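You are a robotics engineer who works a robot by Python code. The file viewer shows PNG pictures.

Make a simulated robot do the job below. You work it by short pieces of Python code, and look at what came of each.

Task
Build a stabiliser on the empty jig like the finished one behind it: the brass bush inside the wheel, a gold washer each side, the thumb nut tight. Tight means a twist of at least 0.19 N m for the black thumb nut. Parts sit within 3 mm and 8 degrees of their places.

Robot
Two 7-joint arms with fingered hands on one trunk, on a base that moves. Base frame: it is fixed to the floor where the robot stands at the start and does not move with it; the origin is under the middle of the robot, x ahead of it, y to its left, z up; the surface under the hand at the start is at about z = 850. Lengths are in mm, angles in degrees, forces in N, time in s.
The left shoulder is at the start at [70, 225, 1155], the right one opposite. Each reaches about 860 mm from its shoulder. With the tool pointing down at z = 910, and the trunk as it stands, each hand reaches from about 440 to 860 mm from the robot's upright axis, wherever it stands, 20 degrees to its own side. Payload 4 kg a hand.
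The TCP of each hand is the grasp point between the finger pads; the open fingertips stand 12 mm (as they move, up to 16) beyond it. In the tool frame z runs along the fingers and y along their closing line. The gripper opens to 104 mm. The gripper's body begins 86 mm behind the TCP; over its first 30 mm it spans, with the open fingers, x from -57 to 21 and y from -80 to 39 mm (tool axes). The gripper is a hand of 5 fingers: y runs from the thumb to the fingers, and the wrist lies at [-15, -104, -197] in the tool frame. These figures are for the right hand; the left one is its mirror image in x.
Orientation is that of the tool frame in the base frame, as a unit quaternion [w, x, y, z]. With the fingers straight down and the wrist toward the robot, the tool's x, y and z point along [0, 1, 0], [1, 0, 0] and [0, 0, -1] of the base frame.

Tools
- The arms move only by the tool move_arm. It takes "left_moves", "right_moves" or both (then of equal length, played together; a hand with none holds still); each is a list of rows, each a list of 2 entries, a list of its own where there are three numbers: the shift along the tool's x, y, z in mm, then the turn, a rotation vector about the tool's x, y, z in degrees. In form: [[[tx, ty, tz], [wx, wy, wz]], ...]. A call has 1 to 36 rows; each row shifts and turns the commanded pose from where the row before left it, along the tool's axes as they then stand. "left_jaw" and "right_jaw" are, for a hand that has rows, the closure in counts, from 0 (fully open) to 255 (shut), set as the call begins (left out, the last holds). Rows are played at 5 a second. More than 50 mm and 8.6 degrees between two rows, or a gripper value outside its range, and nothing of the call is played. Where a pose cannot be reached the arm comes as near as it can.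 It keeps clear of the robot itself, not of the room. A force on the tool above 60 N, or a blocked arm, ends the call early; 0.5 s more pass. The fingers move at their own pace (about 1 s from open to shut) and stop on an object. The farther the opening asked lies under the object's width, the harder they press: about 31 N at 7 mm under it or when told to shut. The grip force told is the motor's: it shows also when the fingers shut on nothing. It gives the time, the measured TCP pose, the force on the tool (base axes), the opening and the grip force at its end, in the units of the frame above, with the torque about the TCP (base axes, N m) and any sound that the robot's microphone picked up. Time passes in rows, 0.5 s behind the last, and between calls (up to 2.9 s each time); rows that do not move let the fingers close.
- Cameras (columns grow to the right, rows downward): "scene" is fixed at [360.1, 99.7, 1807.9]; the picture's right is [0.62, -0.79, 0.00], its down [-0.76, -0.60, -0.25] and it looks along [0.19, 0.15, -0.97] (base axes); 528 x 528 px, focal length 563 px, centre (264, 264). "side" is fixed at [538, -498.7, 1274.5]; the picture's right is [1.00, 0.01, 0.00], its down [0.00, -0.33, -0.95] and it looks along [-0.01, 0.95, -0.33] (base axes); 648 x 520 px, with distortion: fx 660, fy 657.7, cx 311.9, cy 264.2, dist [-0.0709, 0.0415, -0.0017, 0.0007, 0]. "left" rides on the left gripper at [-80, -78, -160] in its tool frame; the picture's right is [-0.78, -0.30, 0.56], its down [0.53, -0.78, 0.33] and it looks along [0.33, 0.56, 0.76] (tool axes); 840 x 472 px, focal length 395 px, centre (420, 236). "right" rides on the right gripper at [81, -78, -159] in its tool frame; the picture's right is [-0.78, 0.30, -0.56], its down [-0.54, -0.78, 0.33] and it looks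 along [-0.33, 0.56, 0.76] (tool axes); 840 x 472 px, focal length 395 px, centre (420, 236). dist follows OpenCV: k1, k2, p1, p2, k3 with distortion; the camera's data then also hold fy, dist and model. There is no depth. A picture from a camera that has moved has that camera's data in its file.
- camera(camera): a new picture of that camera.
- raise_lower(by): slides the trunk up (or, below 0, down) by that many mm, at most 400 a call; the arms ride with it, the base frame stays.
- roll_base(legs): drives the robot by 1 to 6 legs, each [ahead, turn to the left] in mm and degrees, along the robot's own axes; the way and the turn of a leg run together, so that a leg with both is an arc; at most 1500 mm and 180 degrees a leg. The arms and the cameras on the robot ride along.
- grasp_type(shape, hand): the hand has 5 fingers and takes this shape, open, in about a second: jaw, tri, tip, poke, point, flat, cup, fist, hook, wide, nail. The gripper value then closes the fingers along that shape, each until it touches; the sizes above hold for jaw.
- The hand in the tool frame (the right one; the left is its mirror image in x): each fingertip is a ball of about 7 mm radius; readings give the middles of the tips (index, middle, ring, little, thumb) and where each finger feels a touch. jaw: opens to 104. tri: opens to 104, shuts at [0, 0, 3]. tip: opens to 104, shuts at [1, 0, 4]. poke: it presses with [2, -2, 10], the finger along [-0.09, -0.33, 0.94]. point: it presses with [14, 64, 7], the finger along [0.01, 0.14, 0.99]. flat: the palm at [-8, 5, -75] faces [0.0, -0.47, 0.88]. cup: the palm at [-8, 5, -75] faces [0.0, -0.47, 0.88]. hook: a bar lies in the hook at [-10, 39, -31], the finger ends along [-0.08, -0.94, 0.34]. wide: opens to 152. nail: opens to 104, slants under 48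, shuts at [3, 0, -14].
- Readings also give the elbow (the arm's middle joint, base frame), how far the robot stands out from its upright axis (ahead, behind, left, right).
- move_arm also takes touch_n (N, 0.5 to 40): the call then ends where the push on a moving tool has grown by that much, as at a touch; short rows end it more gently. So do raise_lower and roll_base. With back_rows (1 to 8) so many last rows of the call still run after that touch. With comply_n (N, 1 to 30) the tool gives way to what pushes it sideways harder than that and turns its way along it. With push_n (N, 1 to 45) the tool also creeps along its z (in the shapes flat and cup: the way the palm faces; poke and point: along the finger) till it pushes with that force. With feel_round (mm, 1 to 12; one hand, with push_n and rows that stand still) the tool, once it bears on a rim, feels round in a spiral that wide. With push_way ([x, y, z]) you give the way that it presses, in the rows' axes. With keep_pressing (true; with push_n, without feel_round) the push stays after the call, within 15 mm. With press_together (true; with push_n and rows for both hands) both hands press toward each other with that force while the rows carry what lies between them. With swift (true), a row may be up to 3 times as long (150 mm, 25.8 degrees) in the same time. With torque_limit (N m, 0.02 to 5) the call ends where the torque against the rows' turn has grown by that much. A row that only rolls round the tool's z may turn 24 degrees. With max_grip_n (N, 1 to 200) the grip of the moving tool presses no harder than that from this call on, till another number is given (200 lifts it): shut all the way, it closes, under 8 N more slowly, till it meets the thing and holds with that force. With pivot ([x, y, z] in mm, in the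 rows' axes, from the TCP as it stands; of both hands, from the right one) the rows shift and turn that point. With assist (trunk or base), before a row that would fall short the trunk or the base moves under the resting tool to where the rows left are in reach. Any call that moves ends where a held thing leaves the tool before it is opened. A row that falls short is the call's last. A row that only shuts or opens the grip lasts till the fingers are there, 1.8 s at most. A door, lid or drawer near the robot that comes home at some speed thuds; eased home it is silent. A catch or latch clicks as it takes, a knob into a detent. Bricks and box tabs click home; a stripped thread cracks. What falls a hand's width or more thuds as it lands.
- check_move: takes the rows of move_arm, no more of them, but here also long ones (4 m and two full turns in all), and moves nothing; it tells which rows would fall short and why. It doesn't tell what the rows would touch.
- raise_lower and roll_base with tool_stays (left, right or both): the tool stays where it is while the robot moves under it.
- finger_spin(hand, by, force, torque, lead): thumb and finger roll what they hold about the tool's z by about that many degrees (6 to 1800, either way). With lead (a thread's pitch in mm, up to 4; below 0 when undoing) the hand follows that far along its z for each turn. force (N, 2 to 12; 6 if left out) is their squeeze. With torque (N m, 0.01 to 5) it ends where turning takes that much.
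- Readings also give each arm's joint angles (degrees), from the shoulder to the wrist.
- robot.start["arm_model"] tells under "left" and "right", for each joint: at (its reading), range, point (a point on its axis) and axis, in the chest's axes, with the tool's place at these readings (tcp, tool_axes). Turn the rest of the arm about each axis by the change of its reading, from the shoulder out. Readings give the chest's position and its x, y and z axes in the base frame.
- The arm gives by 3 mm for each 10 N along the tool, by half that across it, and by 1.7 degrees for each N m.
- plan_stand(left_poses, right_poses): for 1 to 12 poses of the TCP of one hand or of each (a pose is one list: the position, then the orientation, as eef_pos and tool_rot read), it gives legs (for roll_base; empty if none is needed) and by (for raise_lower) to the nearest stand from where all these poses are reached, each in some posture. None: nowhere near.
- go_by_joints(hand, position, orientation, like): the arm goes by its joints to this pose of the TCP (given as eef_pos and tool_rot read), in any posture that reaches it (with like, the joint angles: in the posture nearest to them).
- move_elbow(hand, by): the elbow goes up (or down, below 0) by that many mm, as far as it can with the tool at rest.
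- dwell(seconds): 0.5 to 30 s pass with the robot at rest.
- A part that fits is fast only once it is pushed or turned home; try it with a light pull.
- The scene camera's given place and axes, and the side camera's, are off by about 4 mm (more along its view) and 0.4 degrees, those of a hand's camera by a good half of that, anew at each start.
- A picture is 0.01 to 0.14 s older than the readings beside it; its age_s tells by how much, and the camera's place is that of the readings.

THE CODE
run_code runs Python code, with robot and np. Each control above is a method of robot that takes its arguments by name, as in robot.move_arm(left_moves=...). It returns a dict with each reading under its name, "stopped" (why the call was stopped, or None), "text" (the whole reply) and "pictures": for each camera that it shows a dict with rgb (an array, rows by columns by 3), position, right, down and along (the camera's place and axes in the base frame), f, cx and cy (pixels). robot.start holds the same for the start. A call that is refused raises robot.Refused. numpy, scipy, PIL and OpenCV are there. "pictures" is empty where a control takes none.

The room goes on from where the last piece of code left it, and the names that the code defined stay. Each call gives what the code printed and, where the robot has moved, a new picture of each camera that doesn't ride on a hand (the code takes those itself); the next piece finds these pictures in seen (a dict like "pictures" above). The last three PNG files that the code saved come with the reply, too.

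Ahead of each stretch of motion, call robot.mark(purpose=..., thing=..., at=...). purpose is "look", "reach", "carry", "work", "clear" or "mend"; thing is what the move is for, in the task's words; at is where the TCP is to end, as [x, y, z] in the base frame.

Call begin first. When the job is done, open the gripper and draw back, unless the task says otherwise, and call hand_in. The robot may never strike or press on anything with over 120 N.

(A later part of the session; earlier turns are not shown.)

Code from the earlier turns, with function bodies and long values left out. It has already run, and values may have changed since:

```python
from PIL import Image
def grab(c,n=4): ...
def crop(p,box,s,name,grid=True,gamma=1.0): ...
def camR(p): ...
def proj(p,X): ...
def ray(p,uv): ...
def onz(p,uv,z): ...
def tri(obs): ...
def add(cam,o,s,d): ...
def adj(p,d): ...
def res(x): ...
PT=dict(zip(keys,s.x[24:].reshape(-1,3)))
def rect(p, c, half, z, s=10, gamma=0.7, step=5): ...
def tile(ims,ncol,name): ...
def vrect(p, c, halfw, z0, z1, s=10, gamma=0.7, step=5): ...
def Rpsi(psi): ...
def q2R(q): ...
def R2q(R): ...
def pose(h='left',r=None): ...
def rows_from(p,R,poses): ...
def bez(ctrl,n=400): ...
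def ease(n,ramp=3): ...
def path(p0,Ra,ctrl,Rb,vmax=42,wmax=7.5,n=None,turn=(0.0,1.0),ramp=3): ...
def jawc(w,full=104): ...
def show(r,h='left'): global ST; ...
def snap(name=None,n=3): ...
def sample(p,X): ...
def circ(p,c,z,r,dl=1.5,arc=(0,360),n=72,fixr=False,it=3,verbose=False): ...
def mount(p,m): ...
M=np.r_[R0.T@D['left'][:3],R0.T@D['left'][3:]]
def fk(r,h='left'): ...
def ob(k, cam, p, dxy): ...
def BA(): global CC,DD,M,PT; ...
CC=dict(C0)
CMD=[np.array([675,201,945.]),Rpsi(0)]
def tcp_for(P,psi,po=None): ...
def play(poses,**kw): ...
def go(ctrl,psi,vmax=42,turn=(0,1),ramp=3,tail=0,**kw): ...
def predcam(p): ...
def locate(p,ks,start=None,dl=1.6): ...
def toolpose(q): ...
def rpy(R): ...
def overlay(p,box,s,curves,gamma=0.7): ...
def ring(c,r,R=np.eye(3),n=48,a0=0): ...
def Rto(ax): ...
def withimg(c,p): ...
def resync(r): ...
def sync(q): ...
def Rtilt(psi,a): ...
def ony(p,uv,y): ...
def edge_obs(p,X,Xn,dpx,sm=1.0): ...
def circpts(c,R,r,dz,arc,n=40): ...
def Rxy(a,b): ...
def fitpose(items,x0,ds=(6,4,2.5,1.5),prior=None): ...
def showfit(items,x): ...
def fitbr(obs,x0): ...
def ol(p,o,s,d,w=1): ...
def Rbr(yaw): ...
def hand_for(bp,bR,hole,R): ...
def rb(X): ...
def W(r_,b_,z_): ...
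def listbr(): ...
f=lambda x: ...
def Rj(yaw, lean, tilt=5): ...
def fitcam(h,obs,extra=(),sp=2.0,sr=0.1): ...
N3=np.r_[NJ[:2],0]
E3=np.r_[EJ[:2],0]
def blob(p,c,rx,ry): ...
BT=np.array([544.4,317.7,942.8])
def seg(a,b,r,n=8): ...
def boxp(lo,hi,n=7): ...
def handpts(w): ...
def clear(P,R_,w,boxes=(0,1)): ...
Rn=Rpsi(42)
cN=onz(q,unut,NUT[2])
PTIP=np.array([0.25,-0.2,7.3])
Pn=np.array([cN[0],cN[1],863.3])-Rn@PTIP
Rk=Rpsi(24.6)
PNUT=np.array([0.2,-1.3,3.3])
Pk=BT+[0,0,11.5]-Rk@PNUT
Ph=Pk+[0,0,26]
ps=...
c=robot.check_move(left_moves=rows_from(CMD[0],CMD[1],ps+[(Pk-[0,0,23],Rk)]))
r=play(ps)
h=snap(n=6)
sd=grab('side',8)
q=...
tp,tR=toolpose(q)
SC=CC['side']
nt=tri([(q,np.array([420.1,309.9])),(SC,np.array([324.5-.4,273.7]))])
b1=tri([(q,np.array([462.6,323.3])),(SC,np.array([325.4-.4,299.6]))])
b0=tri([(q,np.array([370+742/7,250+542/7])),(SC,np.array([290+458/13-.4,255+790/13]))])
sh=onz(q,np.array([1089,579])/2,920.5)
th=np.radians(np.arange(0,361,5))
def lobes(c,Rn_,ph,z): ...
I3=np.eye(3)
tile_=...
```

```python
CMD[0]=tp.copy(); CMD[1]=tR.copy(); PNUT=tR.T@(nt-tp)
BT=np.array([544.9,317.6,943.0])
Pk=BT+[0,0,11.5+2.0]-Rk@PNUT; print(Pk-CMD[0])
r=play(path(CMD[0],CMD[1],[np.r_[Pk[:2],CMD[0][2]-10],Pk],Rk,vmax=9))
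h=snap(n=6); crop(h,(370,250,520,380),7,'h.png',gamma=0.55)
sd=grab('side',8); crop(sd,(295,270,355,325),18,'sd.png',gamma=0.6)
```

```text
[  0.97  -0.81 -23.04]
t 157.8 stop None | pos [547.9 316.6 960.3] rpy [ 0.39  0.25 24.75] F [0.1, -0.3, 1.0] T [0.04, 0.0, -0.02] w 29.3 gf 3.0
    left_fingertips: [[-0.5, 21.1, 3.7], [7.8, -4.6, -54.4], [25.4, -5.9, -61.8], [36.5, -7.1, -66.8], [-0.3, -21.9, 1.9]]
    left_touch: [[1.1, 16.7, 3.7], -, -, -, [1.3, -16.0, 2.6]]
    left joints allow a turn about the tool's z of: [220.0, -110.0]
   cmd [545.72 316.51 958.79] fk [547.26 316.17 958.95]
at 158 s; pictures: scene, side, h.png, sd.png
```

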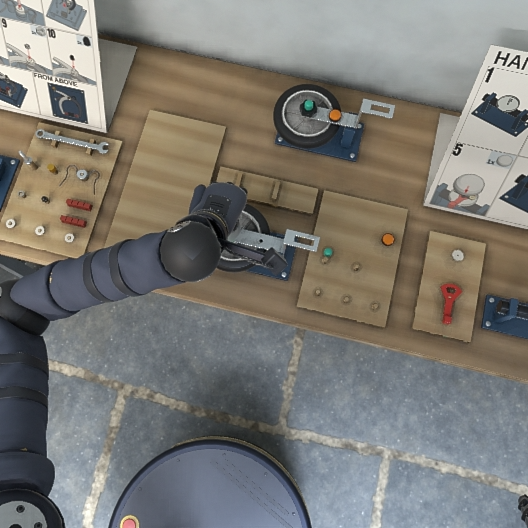

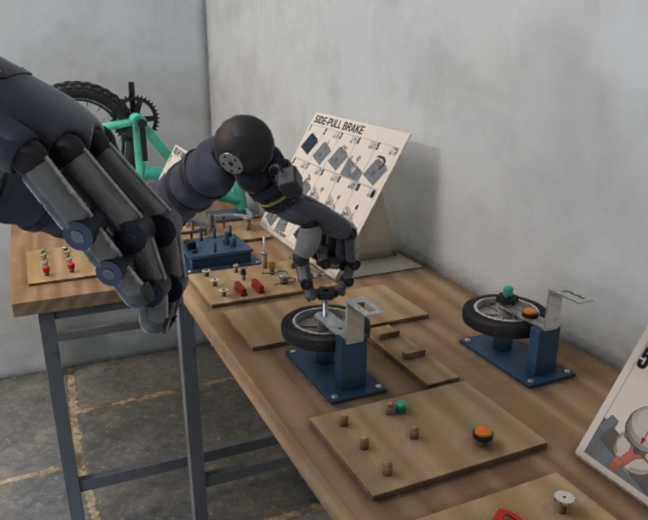

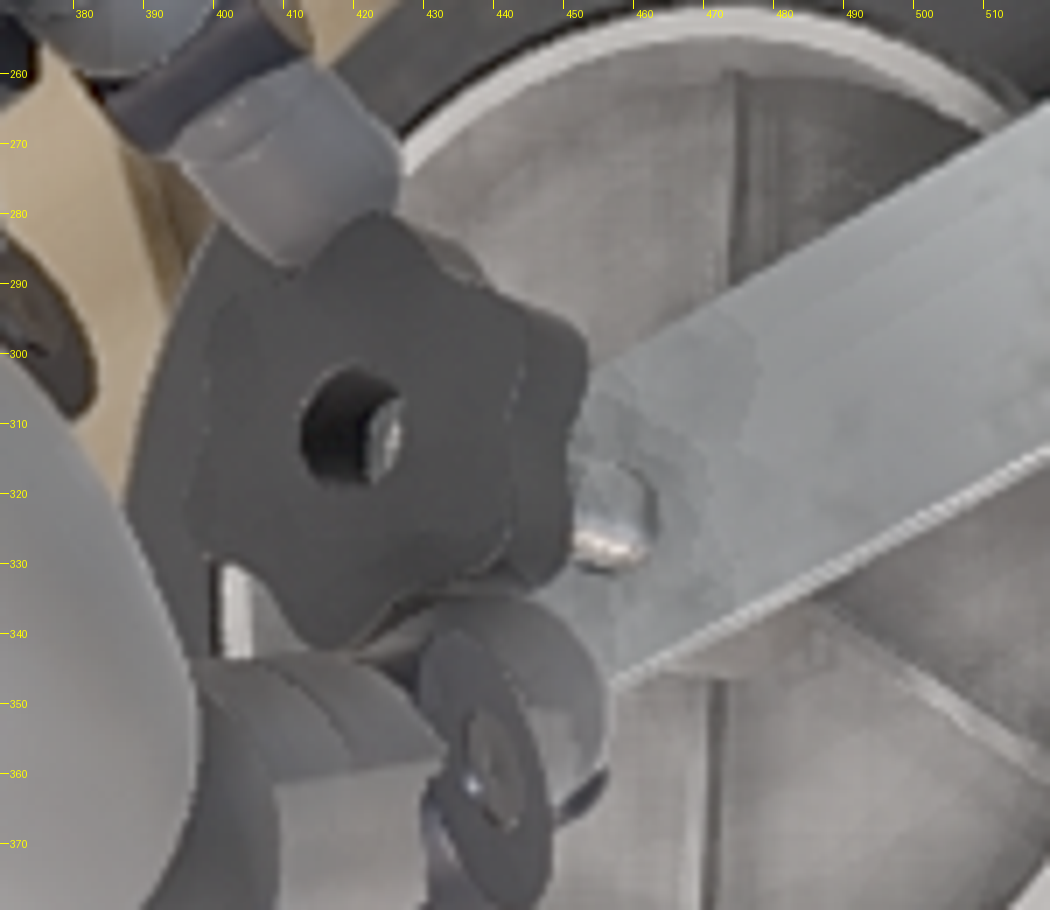

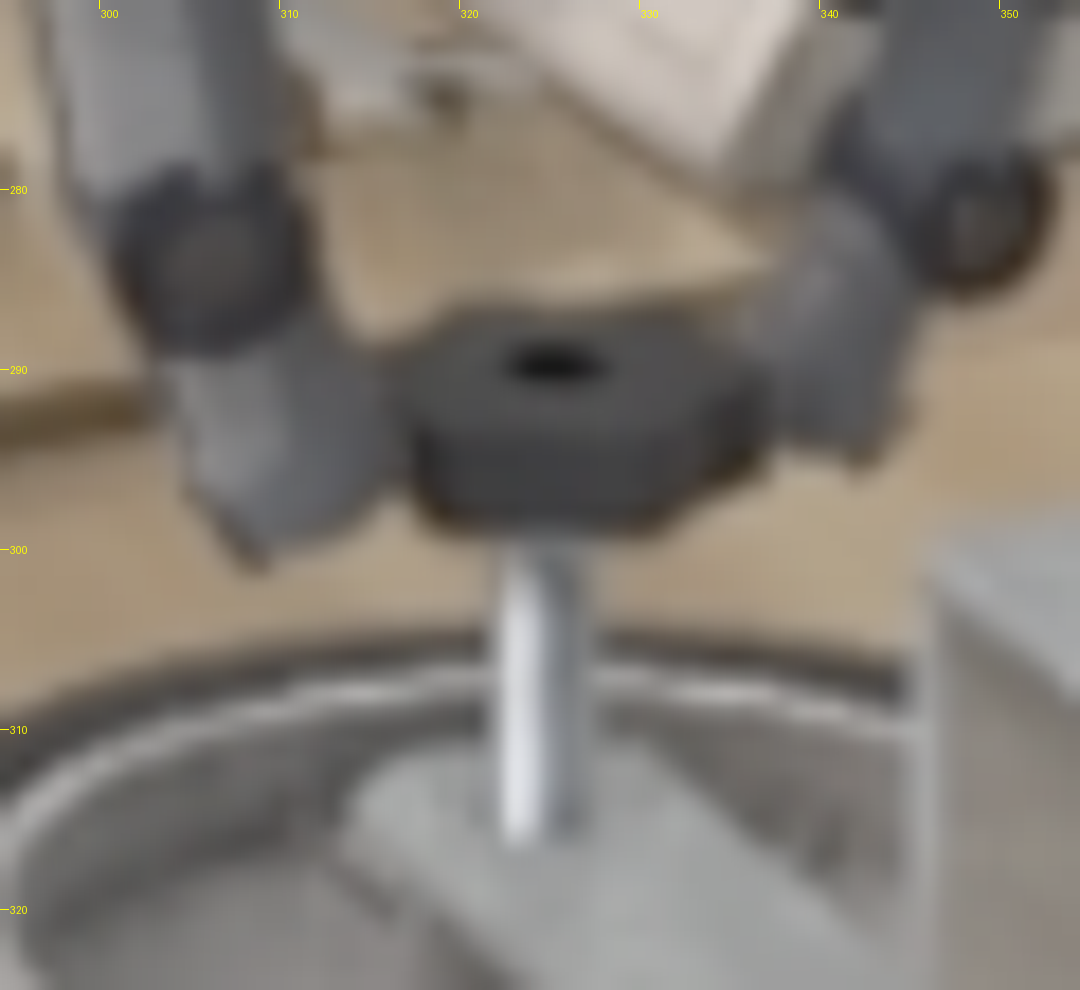

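```python
Image.fromarray(h['rgb']).resize((1680,944),Image.BICUBIC).save('h0.png')
q0=adj(mount(h,M),np.array([-0.5,0,-1.3,-0.02,0.08,0.02]))
q2=locate(h,['jD','p1','p4','refl'],start=q0,dl=1.4); print({k:np.round(v,1) for k,v in q2['obs'].items()})
q=q2
nt=tri([(q,np.array([370+352/7,250+428/7])),(SC,np.array([295+553/18-.4,270+365/18]))]); print('nut top',nt,proj(SC,nt))
b0=onz(q,np.array([370+606/7,250+517/7]),919.8); print('bolt at bracket',b0)
```

```text
jD [-1.39 -0.59] 0.09;   p1 [-1.4  -0.66] 0.05;   p4 [-0.94 -0.3 ] 0.14;   refl [-1.48  0.63] 0.0;
  d [ 0.32  0.73 -0.78  0.   -0.02 -0.25] res 0.927191798097283 tcp [547.38 317.14 959.28] cmd [545.72 316.51 958.79]
{'jD': array([669.7, 314.3]), 'p1': array([832.4, 280.7]), 'p4': array([735.5, 187.5]), 'refl': array([842. ,   0.5])}
nut top [545.8  319.02 955.8 ] [325.59 290.23]
bolt at bracket [545.67 318.56 919.8 ]
at 158 s; pictures: h0.png
```

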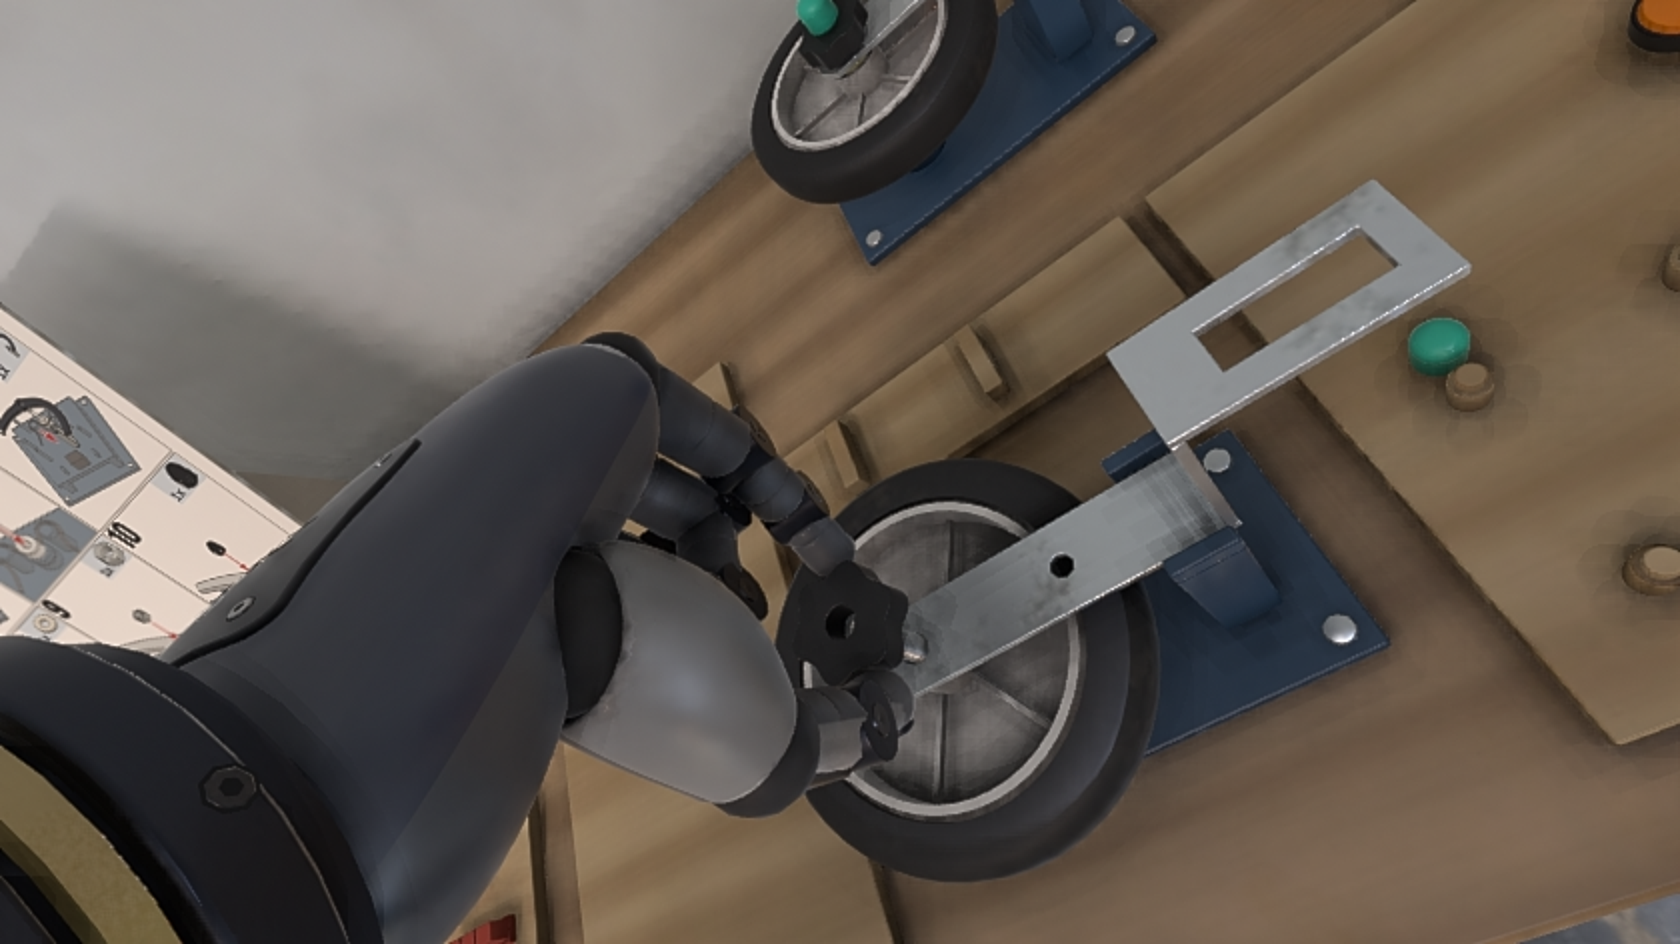

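```python
p0=CMD[0].copy(); pb=pose('left')[0].copy()
r=play([(p0+[-0.5,-0.4,-z],Rk) for z in (0.6,1.6,2.6,3.6,4.6,5.6,6.6,7.6)],touch_n=2)
print(pose('left')[0]-pb)
h=snap(n=6); crop(h,(370,250,520,380),7,'h.png',gamma=0.55)
sd=grab('side',8); crop(sd,(295,270,355,325),18,'sd.png',gamma=0.6)
```

```text
t 159.9 stop None | pos [546.9 315.6 950.7] rpy [ 0.35  0.09 24.75] F [0.2, -0.5, 0.5] T [0.0, -0.01, 0.0] w 23.5 gf 4.3
    left_fingertips: [[-0.9, 17.4, 4.0], [7.7, -3.5, -52.6], [25.6, -5.5, -61.4], [36.5, -7.1, -66.8], [-1.0, -19.2, 3.3]]
    left_touch: [[-0.3, 15.6, 6.5], -, -, -, [0.3, -14.9, 3.0]]
    left joints allow a turn about the tool's z of: [220.0, -110.0]
   cmd [545.22 316.11 951.19] fk [546.12 315.02 951.35]
[-1.  -1.  -9.6]
at 160 s; pictures: scene, side, h.png, sd.png
```

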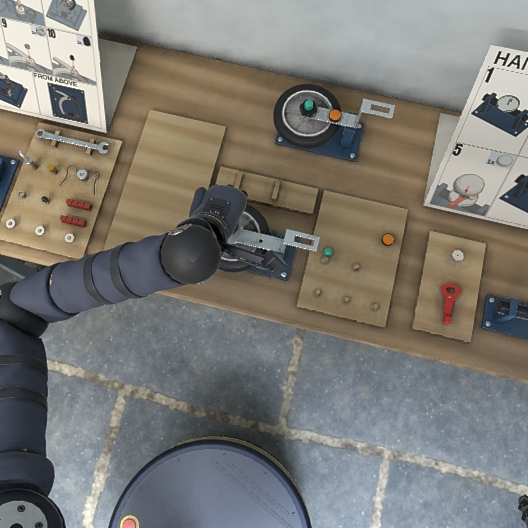

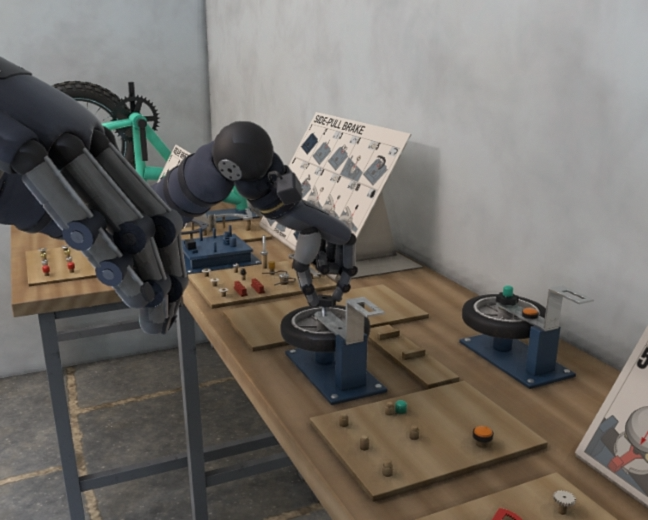

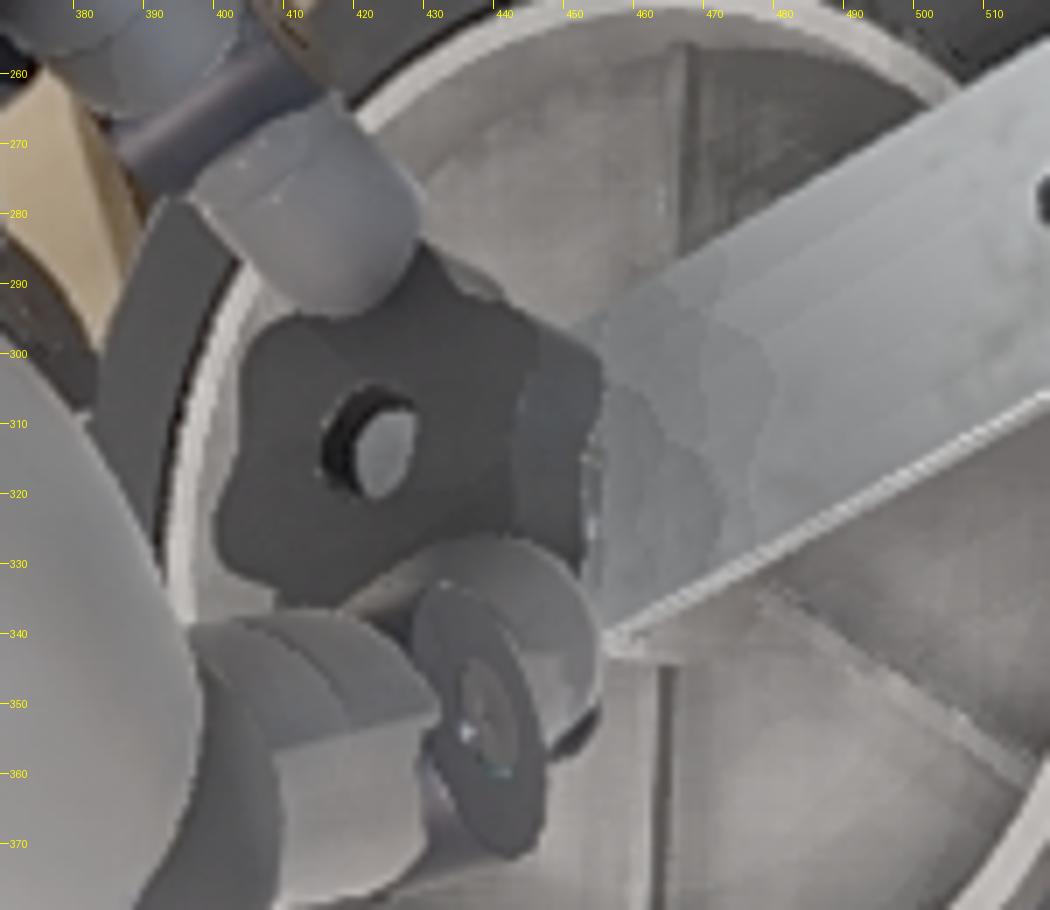

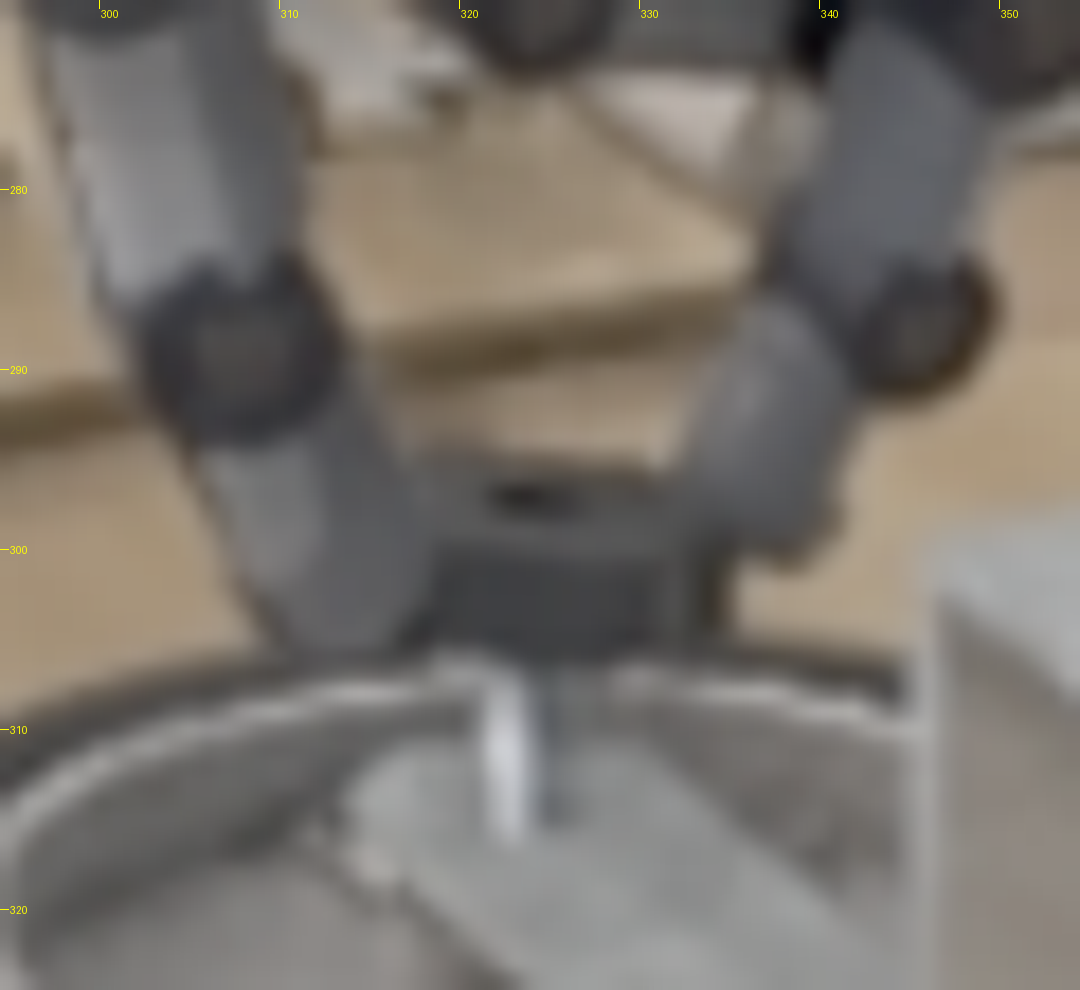

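```python
p0=CMD[0].copy(); pb=pose('left')[0].copy()
r=play([(p0+[0.7,0.4,-z],Rk) for z in np.arange(1,13,1.4)],touch_n=2)
print(pose('left')[0]-pb)
h=snap(n=6); crop(h,(370,250,520,380),7,'h.png',gamma=0.55)
sd=grab('side',8); crop(sd,(295,275,355,330),18,'sd.png',gamma=0.6)
```

```text
t 161.2 stop stopped in row 3 (left hand): the force on the tool changed by as much as was asked; the commanded pose now lies on the row's line, as far along as the tool got | pos [546.3 315.4 952.9] rpy [ 0.35  0.09 24.75] F [-0.1, 0.4, 2.9] T [-0.02, -0.01, 0.01] w 18.3 gf 3.2
    left_fingertips: [[-0.5, 11.6, 3.2], [8.2, -3.1, -54.2], [24.6, -4.9, -61.6], [35.6, -7.0, -66.5], [0.4, -13.8, 1.6]]
    left_touch: [[1.2, 12.6, 9.3], -, -, -, [-3.8, -15.9, 11.8]]
    left joints allow a turn about the tool's z of: [220.0, -110.0]
    stopped in row 3 (left hand): the force on the tool changed by as much as was asked; the commanded pose now lies on the row's line, as far along as the tool got
   cmd [545.92 316.51 938.99] fk [547.33 314.69 951.65]
[-0.6 -0.2  2.2]
at 161 s; pictures: scene, side, h.png, sd.png
```

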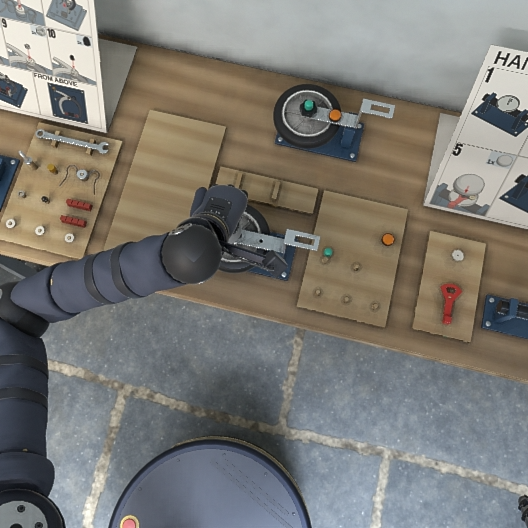

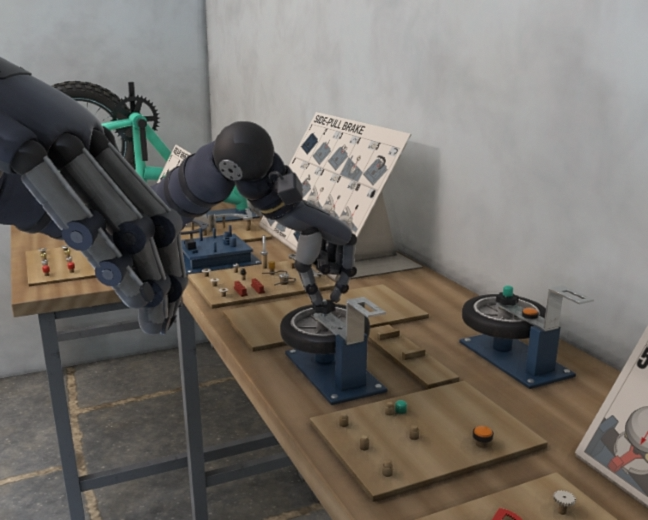

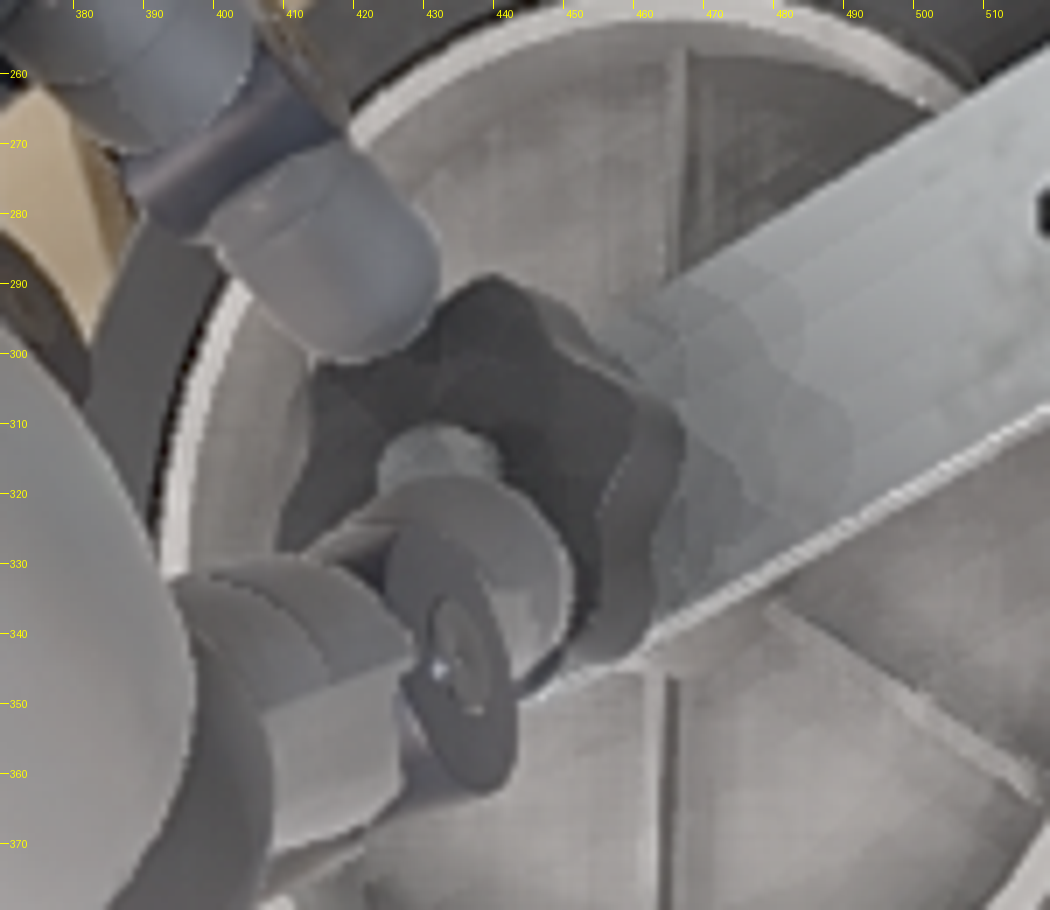

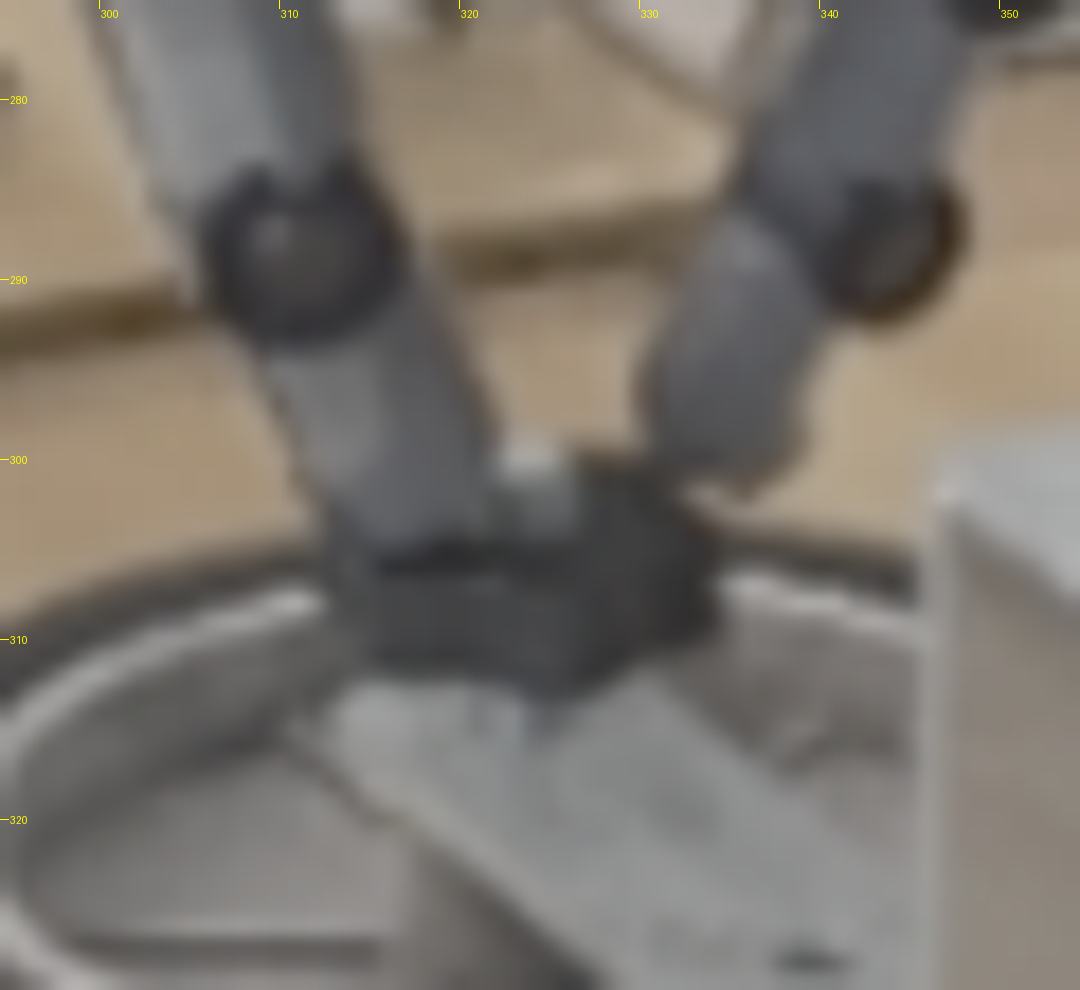

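```python
CMD[0]=p0+[0.7,0.4,-1.0]
robot.mark(purpose='reach',thing='thumb nut',at=[545,317,941])
r=play([(CMD[0]+[0,0,0.8],Rk),(CMD[0]+[0,0,0.8],Rk)],left_jaw=jawc(40))
h=snap(n=6); crop(h,(370,250,520,380),7,'h.png',gamma=0.55)
sd=grab('side',8); crop(sd,(295,275,355,330),18,'sd.png',gamma=0.6)
q0=adj(mount(h,M),np.array([0,0.3,-1.0,0,0.03,-0.1]))
q=locate(h,['jD','jC','p4','mD','mB'],start=q0,dl=1.4); print({k:np.round(v,1) for k,v in q['obs'].items()})
tp,tR=toolpose(q); print(tp,rpy(tR))
```

```text
t 162.5 stop None | pos [547.8 316.7 953.6] rpy [ 0.35  0.09 24.75] F [0.0, 0.2, -0.3] T [0.0, -0.01, -0.02] w 38.7 gf 0.2
    left_fingertips: [[0.1, 26.3, 3.8], [9.8, -4.3, -48.4], [24.9, -7.1, -55.0], [35.6, -9.0, -62.0], [-0.2, -28.2, 3.3]]
    left joints allow a turn about the tool's z of: [220.0, -110.0]
   cmd [545.92 316.51 950.99] fk [547.17 316.28 951.39]
   jD [-0.08  0.61] 0.08;   jC [-0.33  0.66] 0.05;   p4 [0.25 0.72] 0.12;mD fail
   mB [0.24 1.01] 0.15;
  d [ 0.04 -0.34 -1.21 -0.01  0.02 -0.1 ] res 0.45285687204727765 tcp [547.3  316.17 951.03] cmd [545.92 316.51 950.99]
{'jD': array([668.8, 311.7]), 'jC': array([606.5, 226.1]), 'p4': array([737. , 181.5]), 'mB': array([432.8, 114.6])}
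[546.48 316.98 951.39] [ 0.32  0.07 24.74]
at 163 s; pictures: scene, side, h.png, sd.png
```

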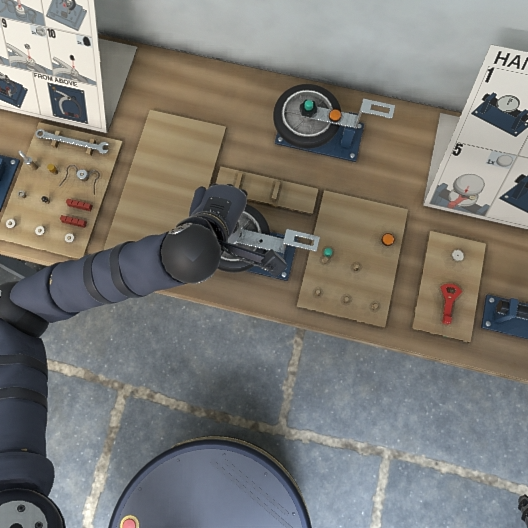

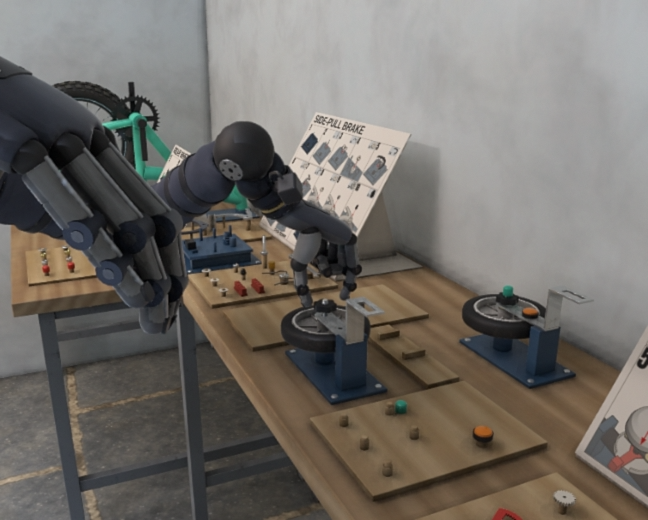

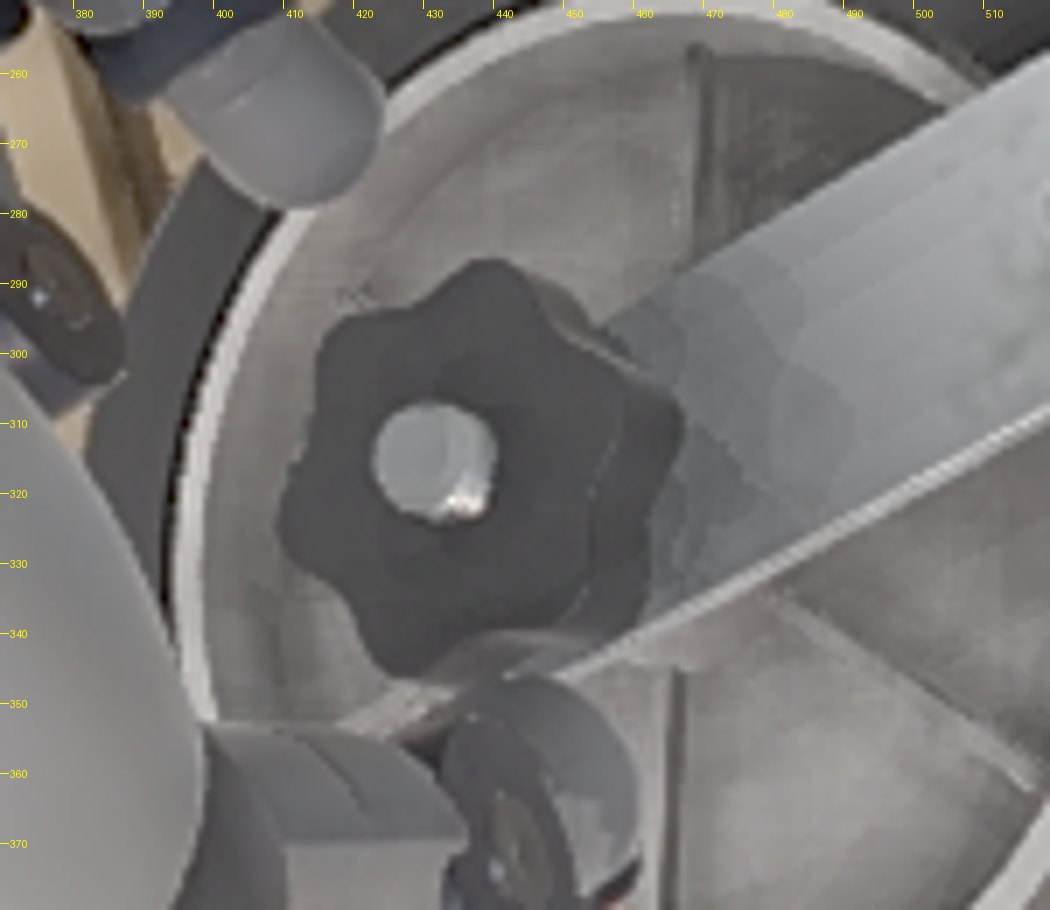

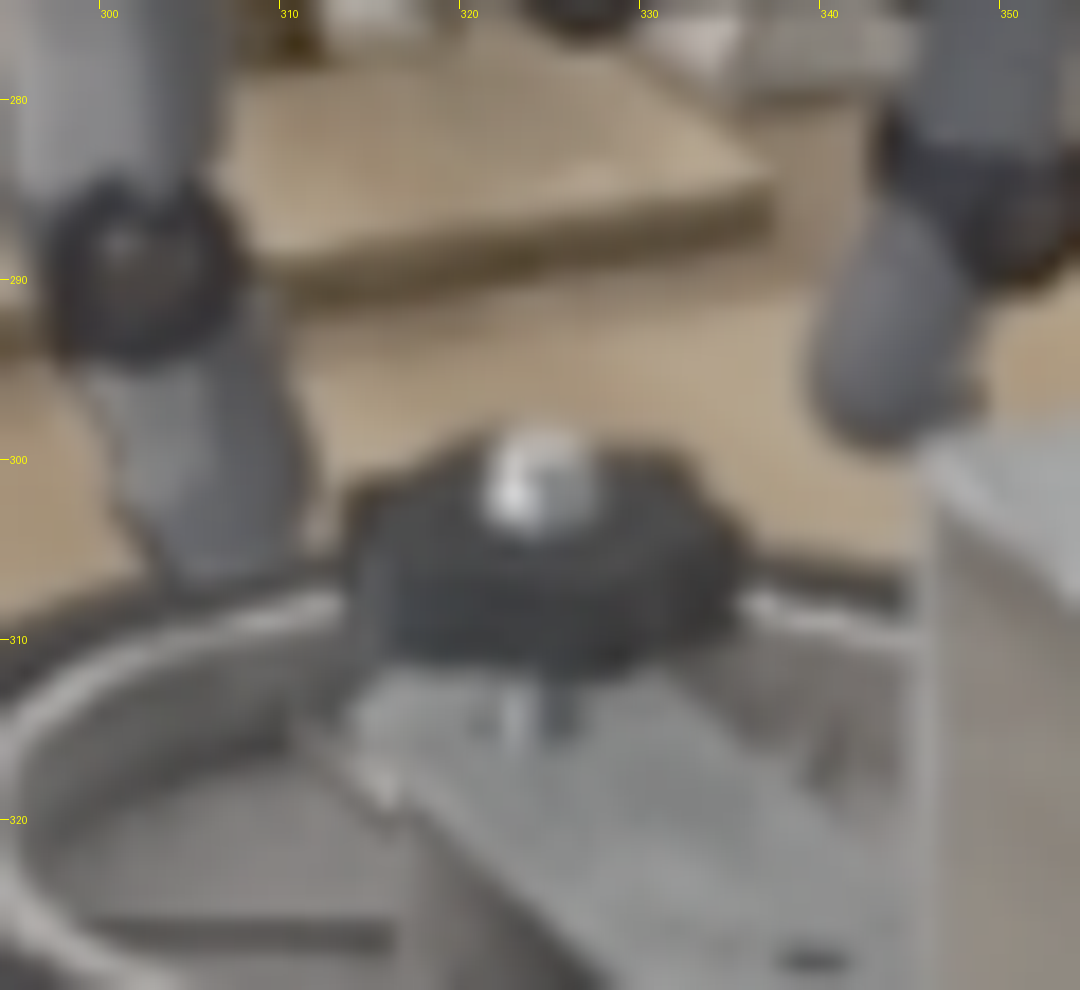

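```python
def lobes(c,ph,z=0):
    th=np.radians(np.arange(0,361,4)); rr=14.0+1.25*np.cos(6*(th-np.radians(ph))); return np.array(c)+np.stack([rr*np.cos(th),rr*np.sin(th),np.full(len(th),z)],1)
b1=tri([(q,np.array([370+417/7,250+458/7])),(SC,np.array([295+541/18-.4,275+450/18]))]); print('bolt top',b1)
overlay(q,(395,270,485,360),10,[(lobes(np.r_[b1[:2],938.6],-13),'red'),(lobes(np.r_[b1[:2],938.6],-13,-8),'yellow')],gamma=0.5).save('h1.png')
CMD[0],CMD[1]=tp.copy(),tR.copy()
Ps=np.array([b1[0],b1[1],933.7])-Rk@np.array([0,-0.5,7.5]); print(Ps-CMD[0])
r=play(path(CMD[0],CMD[1],[np.r_[Ps[:2],CMD[0][2]-4],Ps],Rk,vmax=6),touch_n=3,max_grip_n=200)
robot.mark(purpose='work',thing='thumb nut',at=[545,317,935])
r=show(robot.finger_spin(hand='left',by=360,force=6,torque=0.1,lead=1.25))
print([l for l in r['text'].split('\n') if not l.startswith(('left_','right_'))])
h=snap(n=6); crop(h,(370,250,520,380),7,'h.png',gamma=0.55)
sd=grab('side',8); crop(sd,(295,275,355,330),18,'sd.png',gamma=0.6)
```

```text
bolt top [544.46 316.78 942.52]
[ -1.56   0.02 -10.19]
t 163.3 stop None | pos [544.8 315.5 941.8] rpy [-0.16  0.03 24.65] F [-0.4, 0.9, -0.5] T [0.03, 0.01, 0.01] w 38.4 gf 0.1
    left_fingertips: [[0.1, 26.3, 3.8], [9.2, -3.8, -47.1], [24.9, -7.1, -55.0], [35.6, -9.0, -62.0], [-0.2, -28.2, 3.3]]
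    left joints allow a turn about the tool's z of: [220.0, -110.0]
   cmd [544.92 316.99 941.2 ] fk [546.38 314.97 941.98]
t 188.0 stop None | pos [546.3 316.  940.9] rpy [-0.16  0.03 24.65] F [-0.2, 0.6, -0.3] T [0.04, -0.02, -0.02] w 31.0 gf 0.0
    left_mean force: [0.2, 0.08, 0.16]
    left_fingertips: [[0.3, 24.6, 4.6], [8.5, -3.7, -52.8], [25.3, -6.2, -57.0], [35.6, -8.0, -64.5], [0.3, -26.7, 3.0]]
    fingers rolled: 360.0
    strokes: 11
['t: 188.0', 'trunk travel left (down, up): [-652.0, 288.0]', 'robot x, y, heading: [-1.7, 1.5, -0.0]', 'stands out: [593.0, 270.0, 549.0, 562.0]', 'chest position: [0.6, -0.3, 1155.6]', 'chest axes: [[1.0, 0.0, -0.0002], [0.0, 1.0, 0.0], [0.0002, 0.0, 1.0]]', 'fingers rolled: 360.0', 'strokes: 11']
at 188 s; pictures: scene, side, h1.png, h.png, sd.png
```

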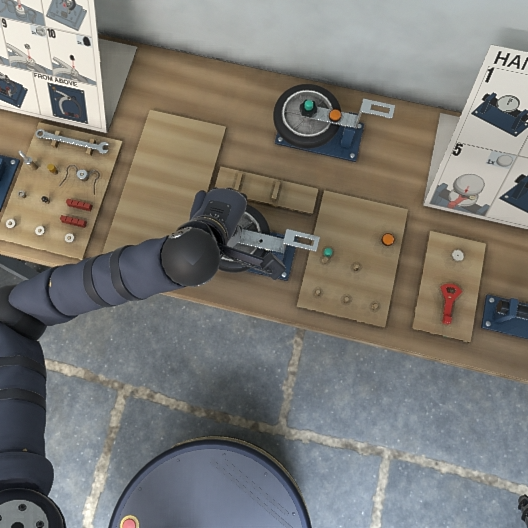

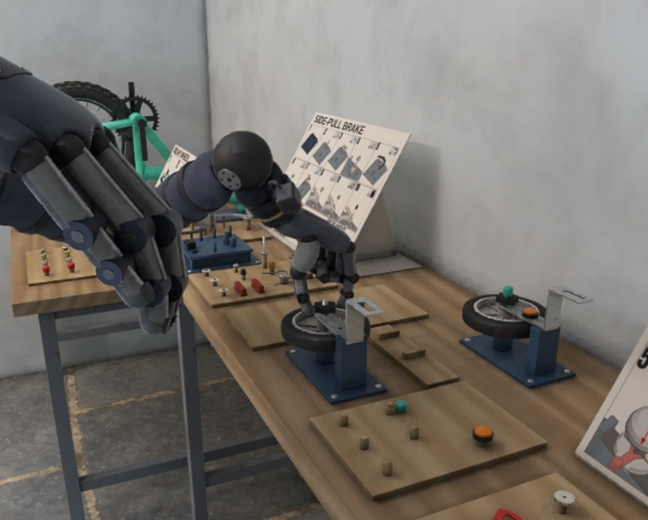

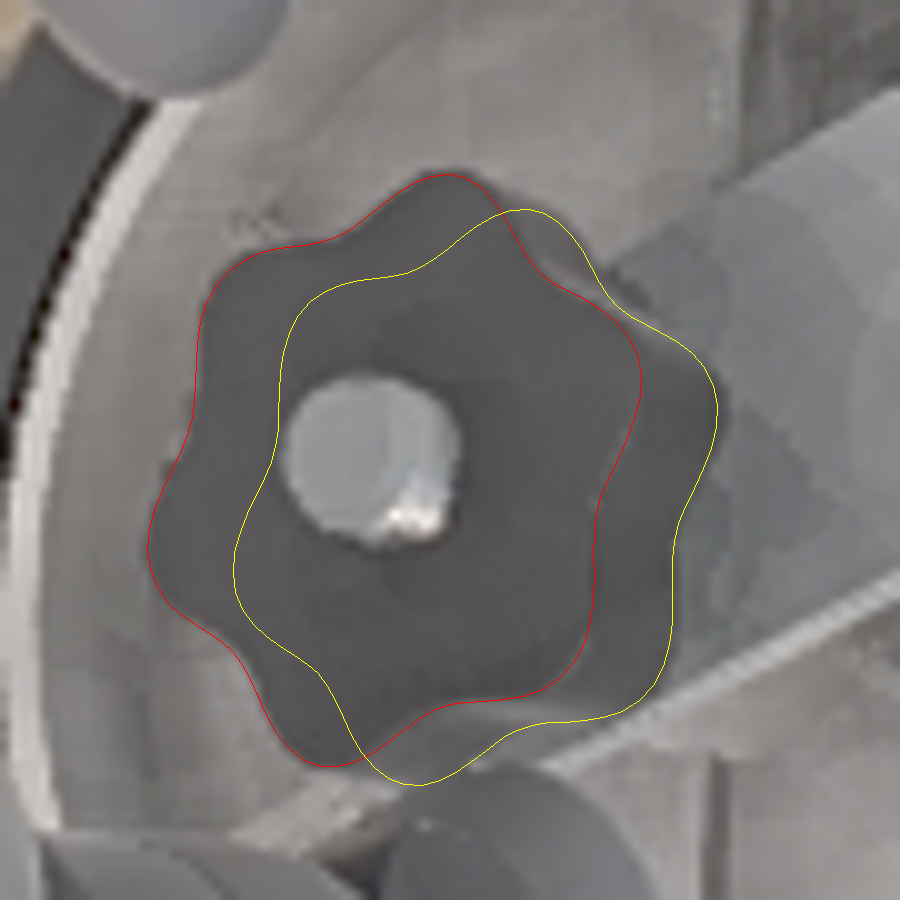

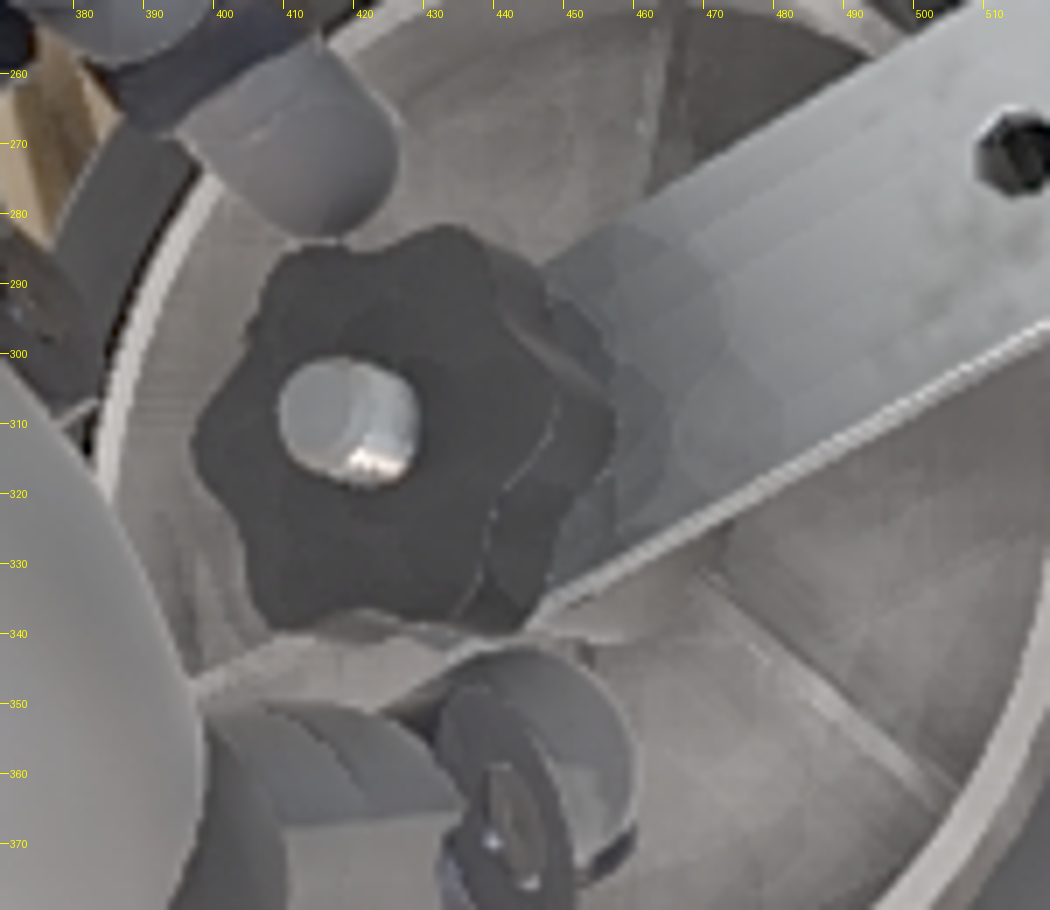

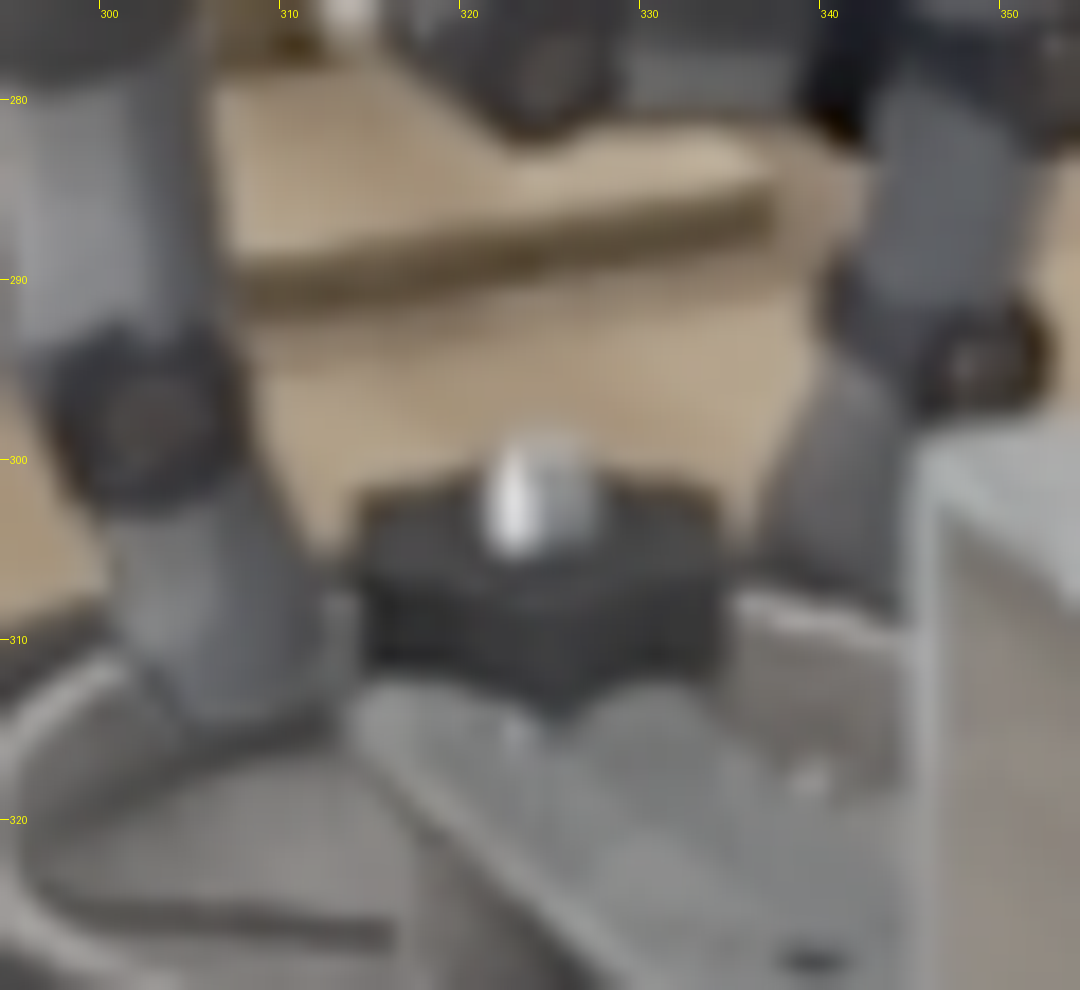

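```python
def nutfit(h,sd,x0,lm=('jD','jC','p4','mB')):
    q0=adj(mount(h,M),np.array([0,0,-1.0,0,0.03,-0.1]))
    q=locate(h,list(lm),start=q0,dl=1.6); return q
q=nutfit(h,sd,None); tp,tR=toolpose(q); print(tp,rpy(tR))
b1=tri([(q,np.array([370+322/7,250+409/7])),(SC,np.array([295+541/18-.4,275+450/18]))]); print('bolt top',b1)
tl=[overlay(q,(385,268,470,350),7,[(lobes(np.r_[b1[:2],z],-27),'red'),(lobes(np.r_[b1[:2],z],-27,-8),'yellow')],gamma=0.5) for z in (937.2,936.4)]
im=Image.new('RGB',(sum(t.width for t in tl),tl[0].height)); im.paste(tl[0],(0,0)); im.paste(tl[1],(tl[0].width,0)); im.save('h1.png')
```

```text
jD [-0.75 -0.42] 0.08;   jC [-0.84 -0.48] 0.06;   p4 [-0.29 -0.47] 0.09;   mB [-0.08 -0.35] 0.1;
  d [ 0.66  0.32 -1.36  0.    0.01 -0.03] res 0.5374125892564621 tcp [545.22 316.82 940.91] cmd [544.92 316.99 941.2 ]
[545.3  316.23 940.5 ] [-0.25  0.01 24.68]
bolt top [544.62 316.92 942.51]
at 188 s; pictures: h1.png
```

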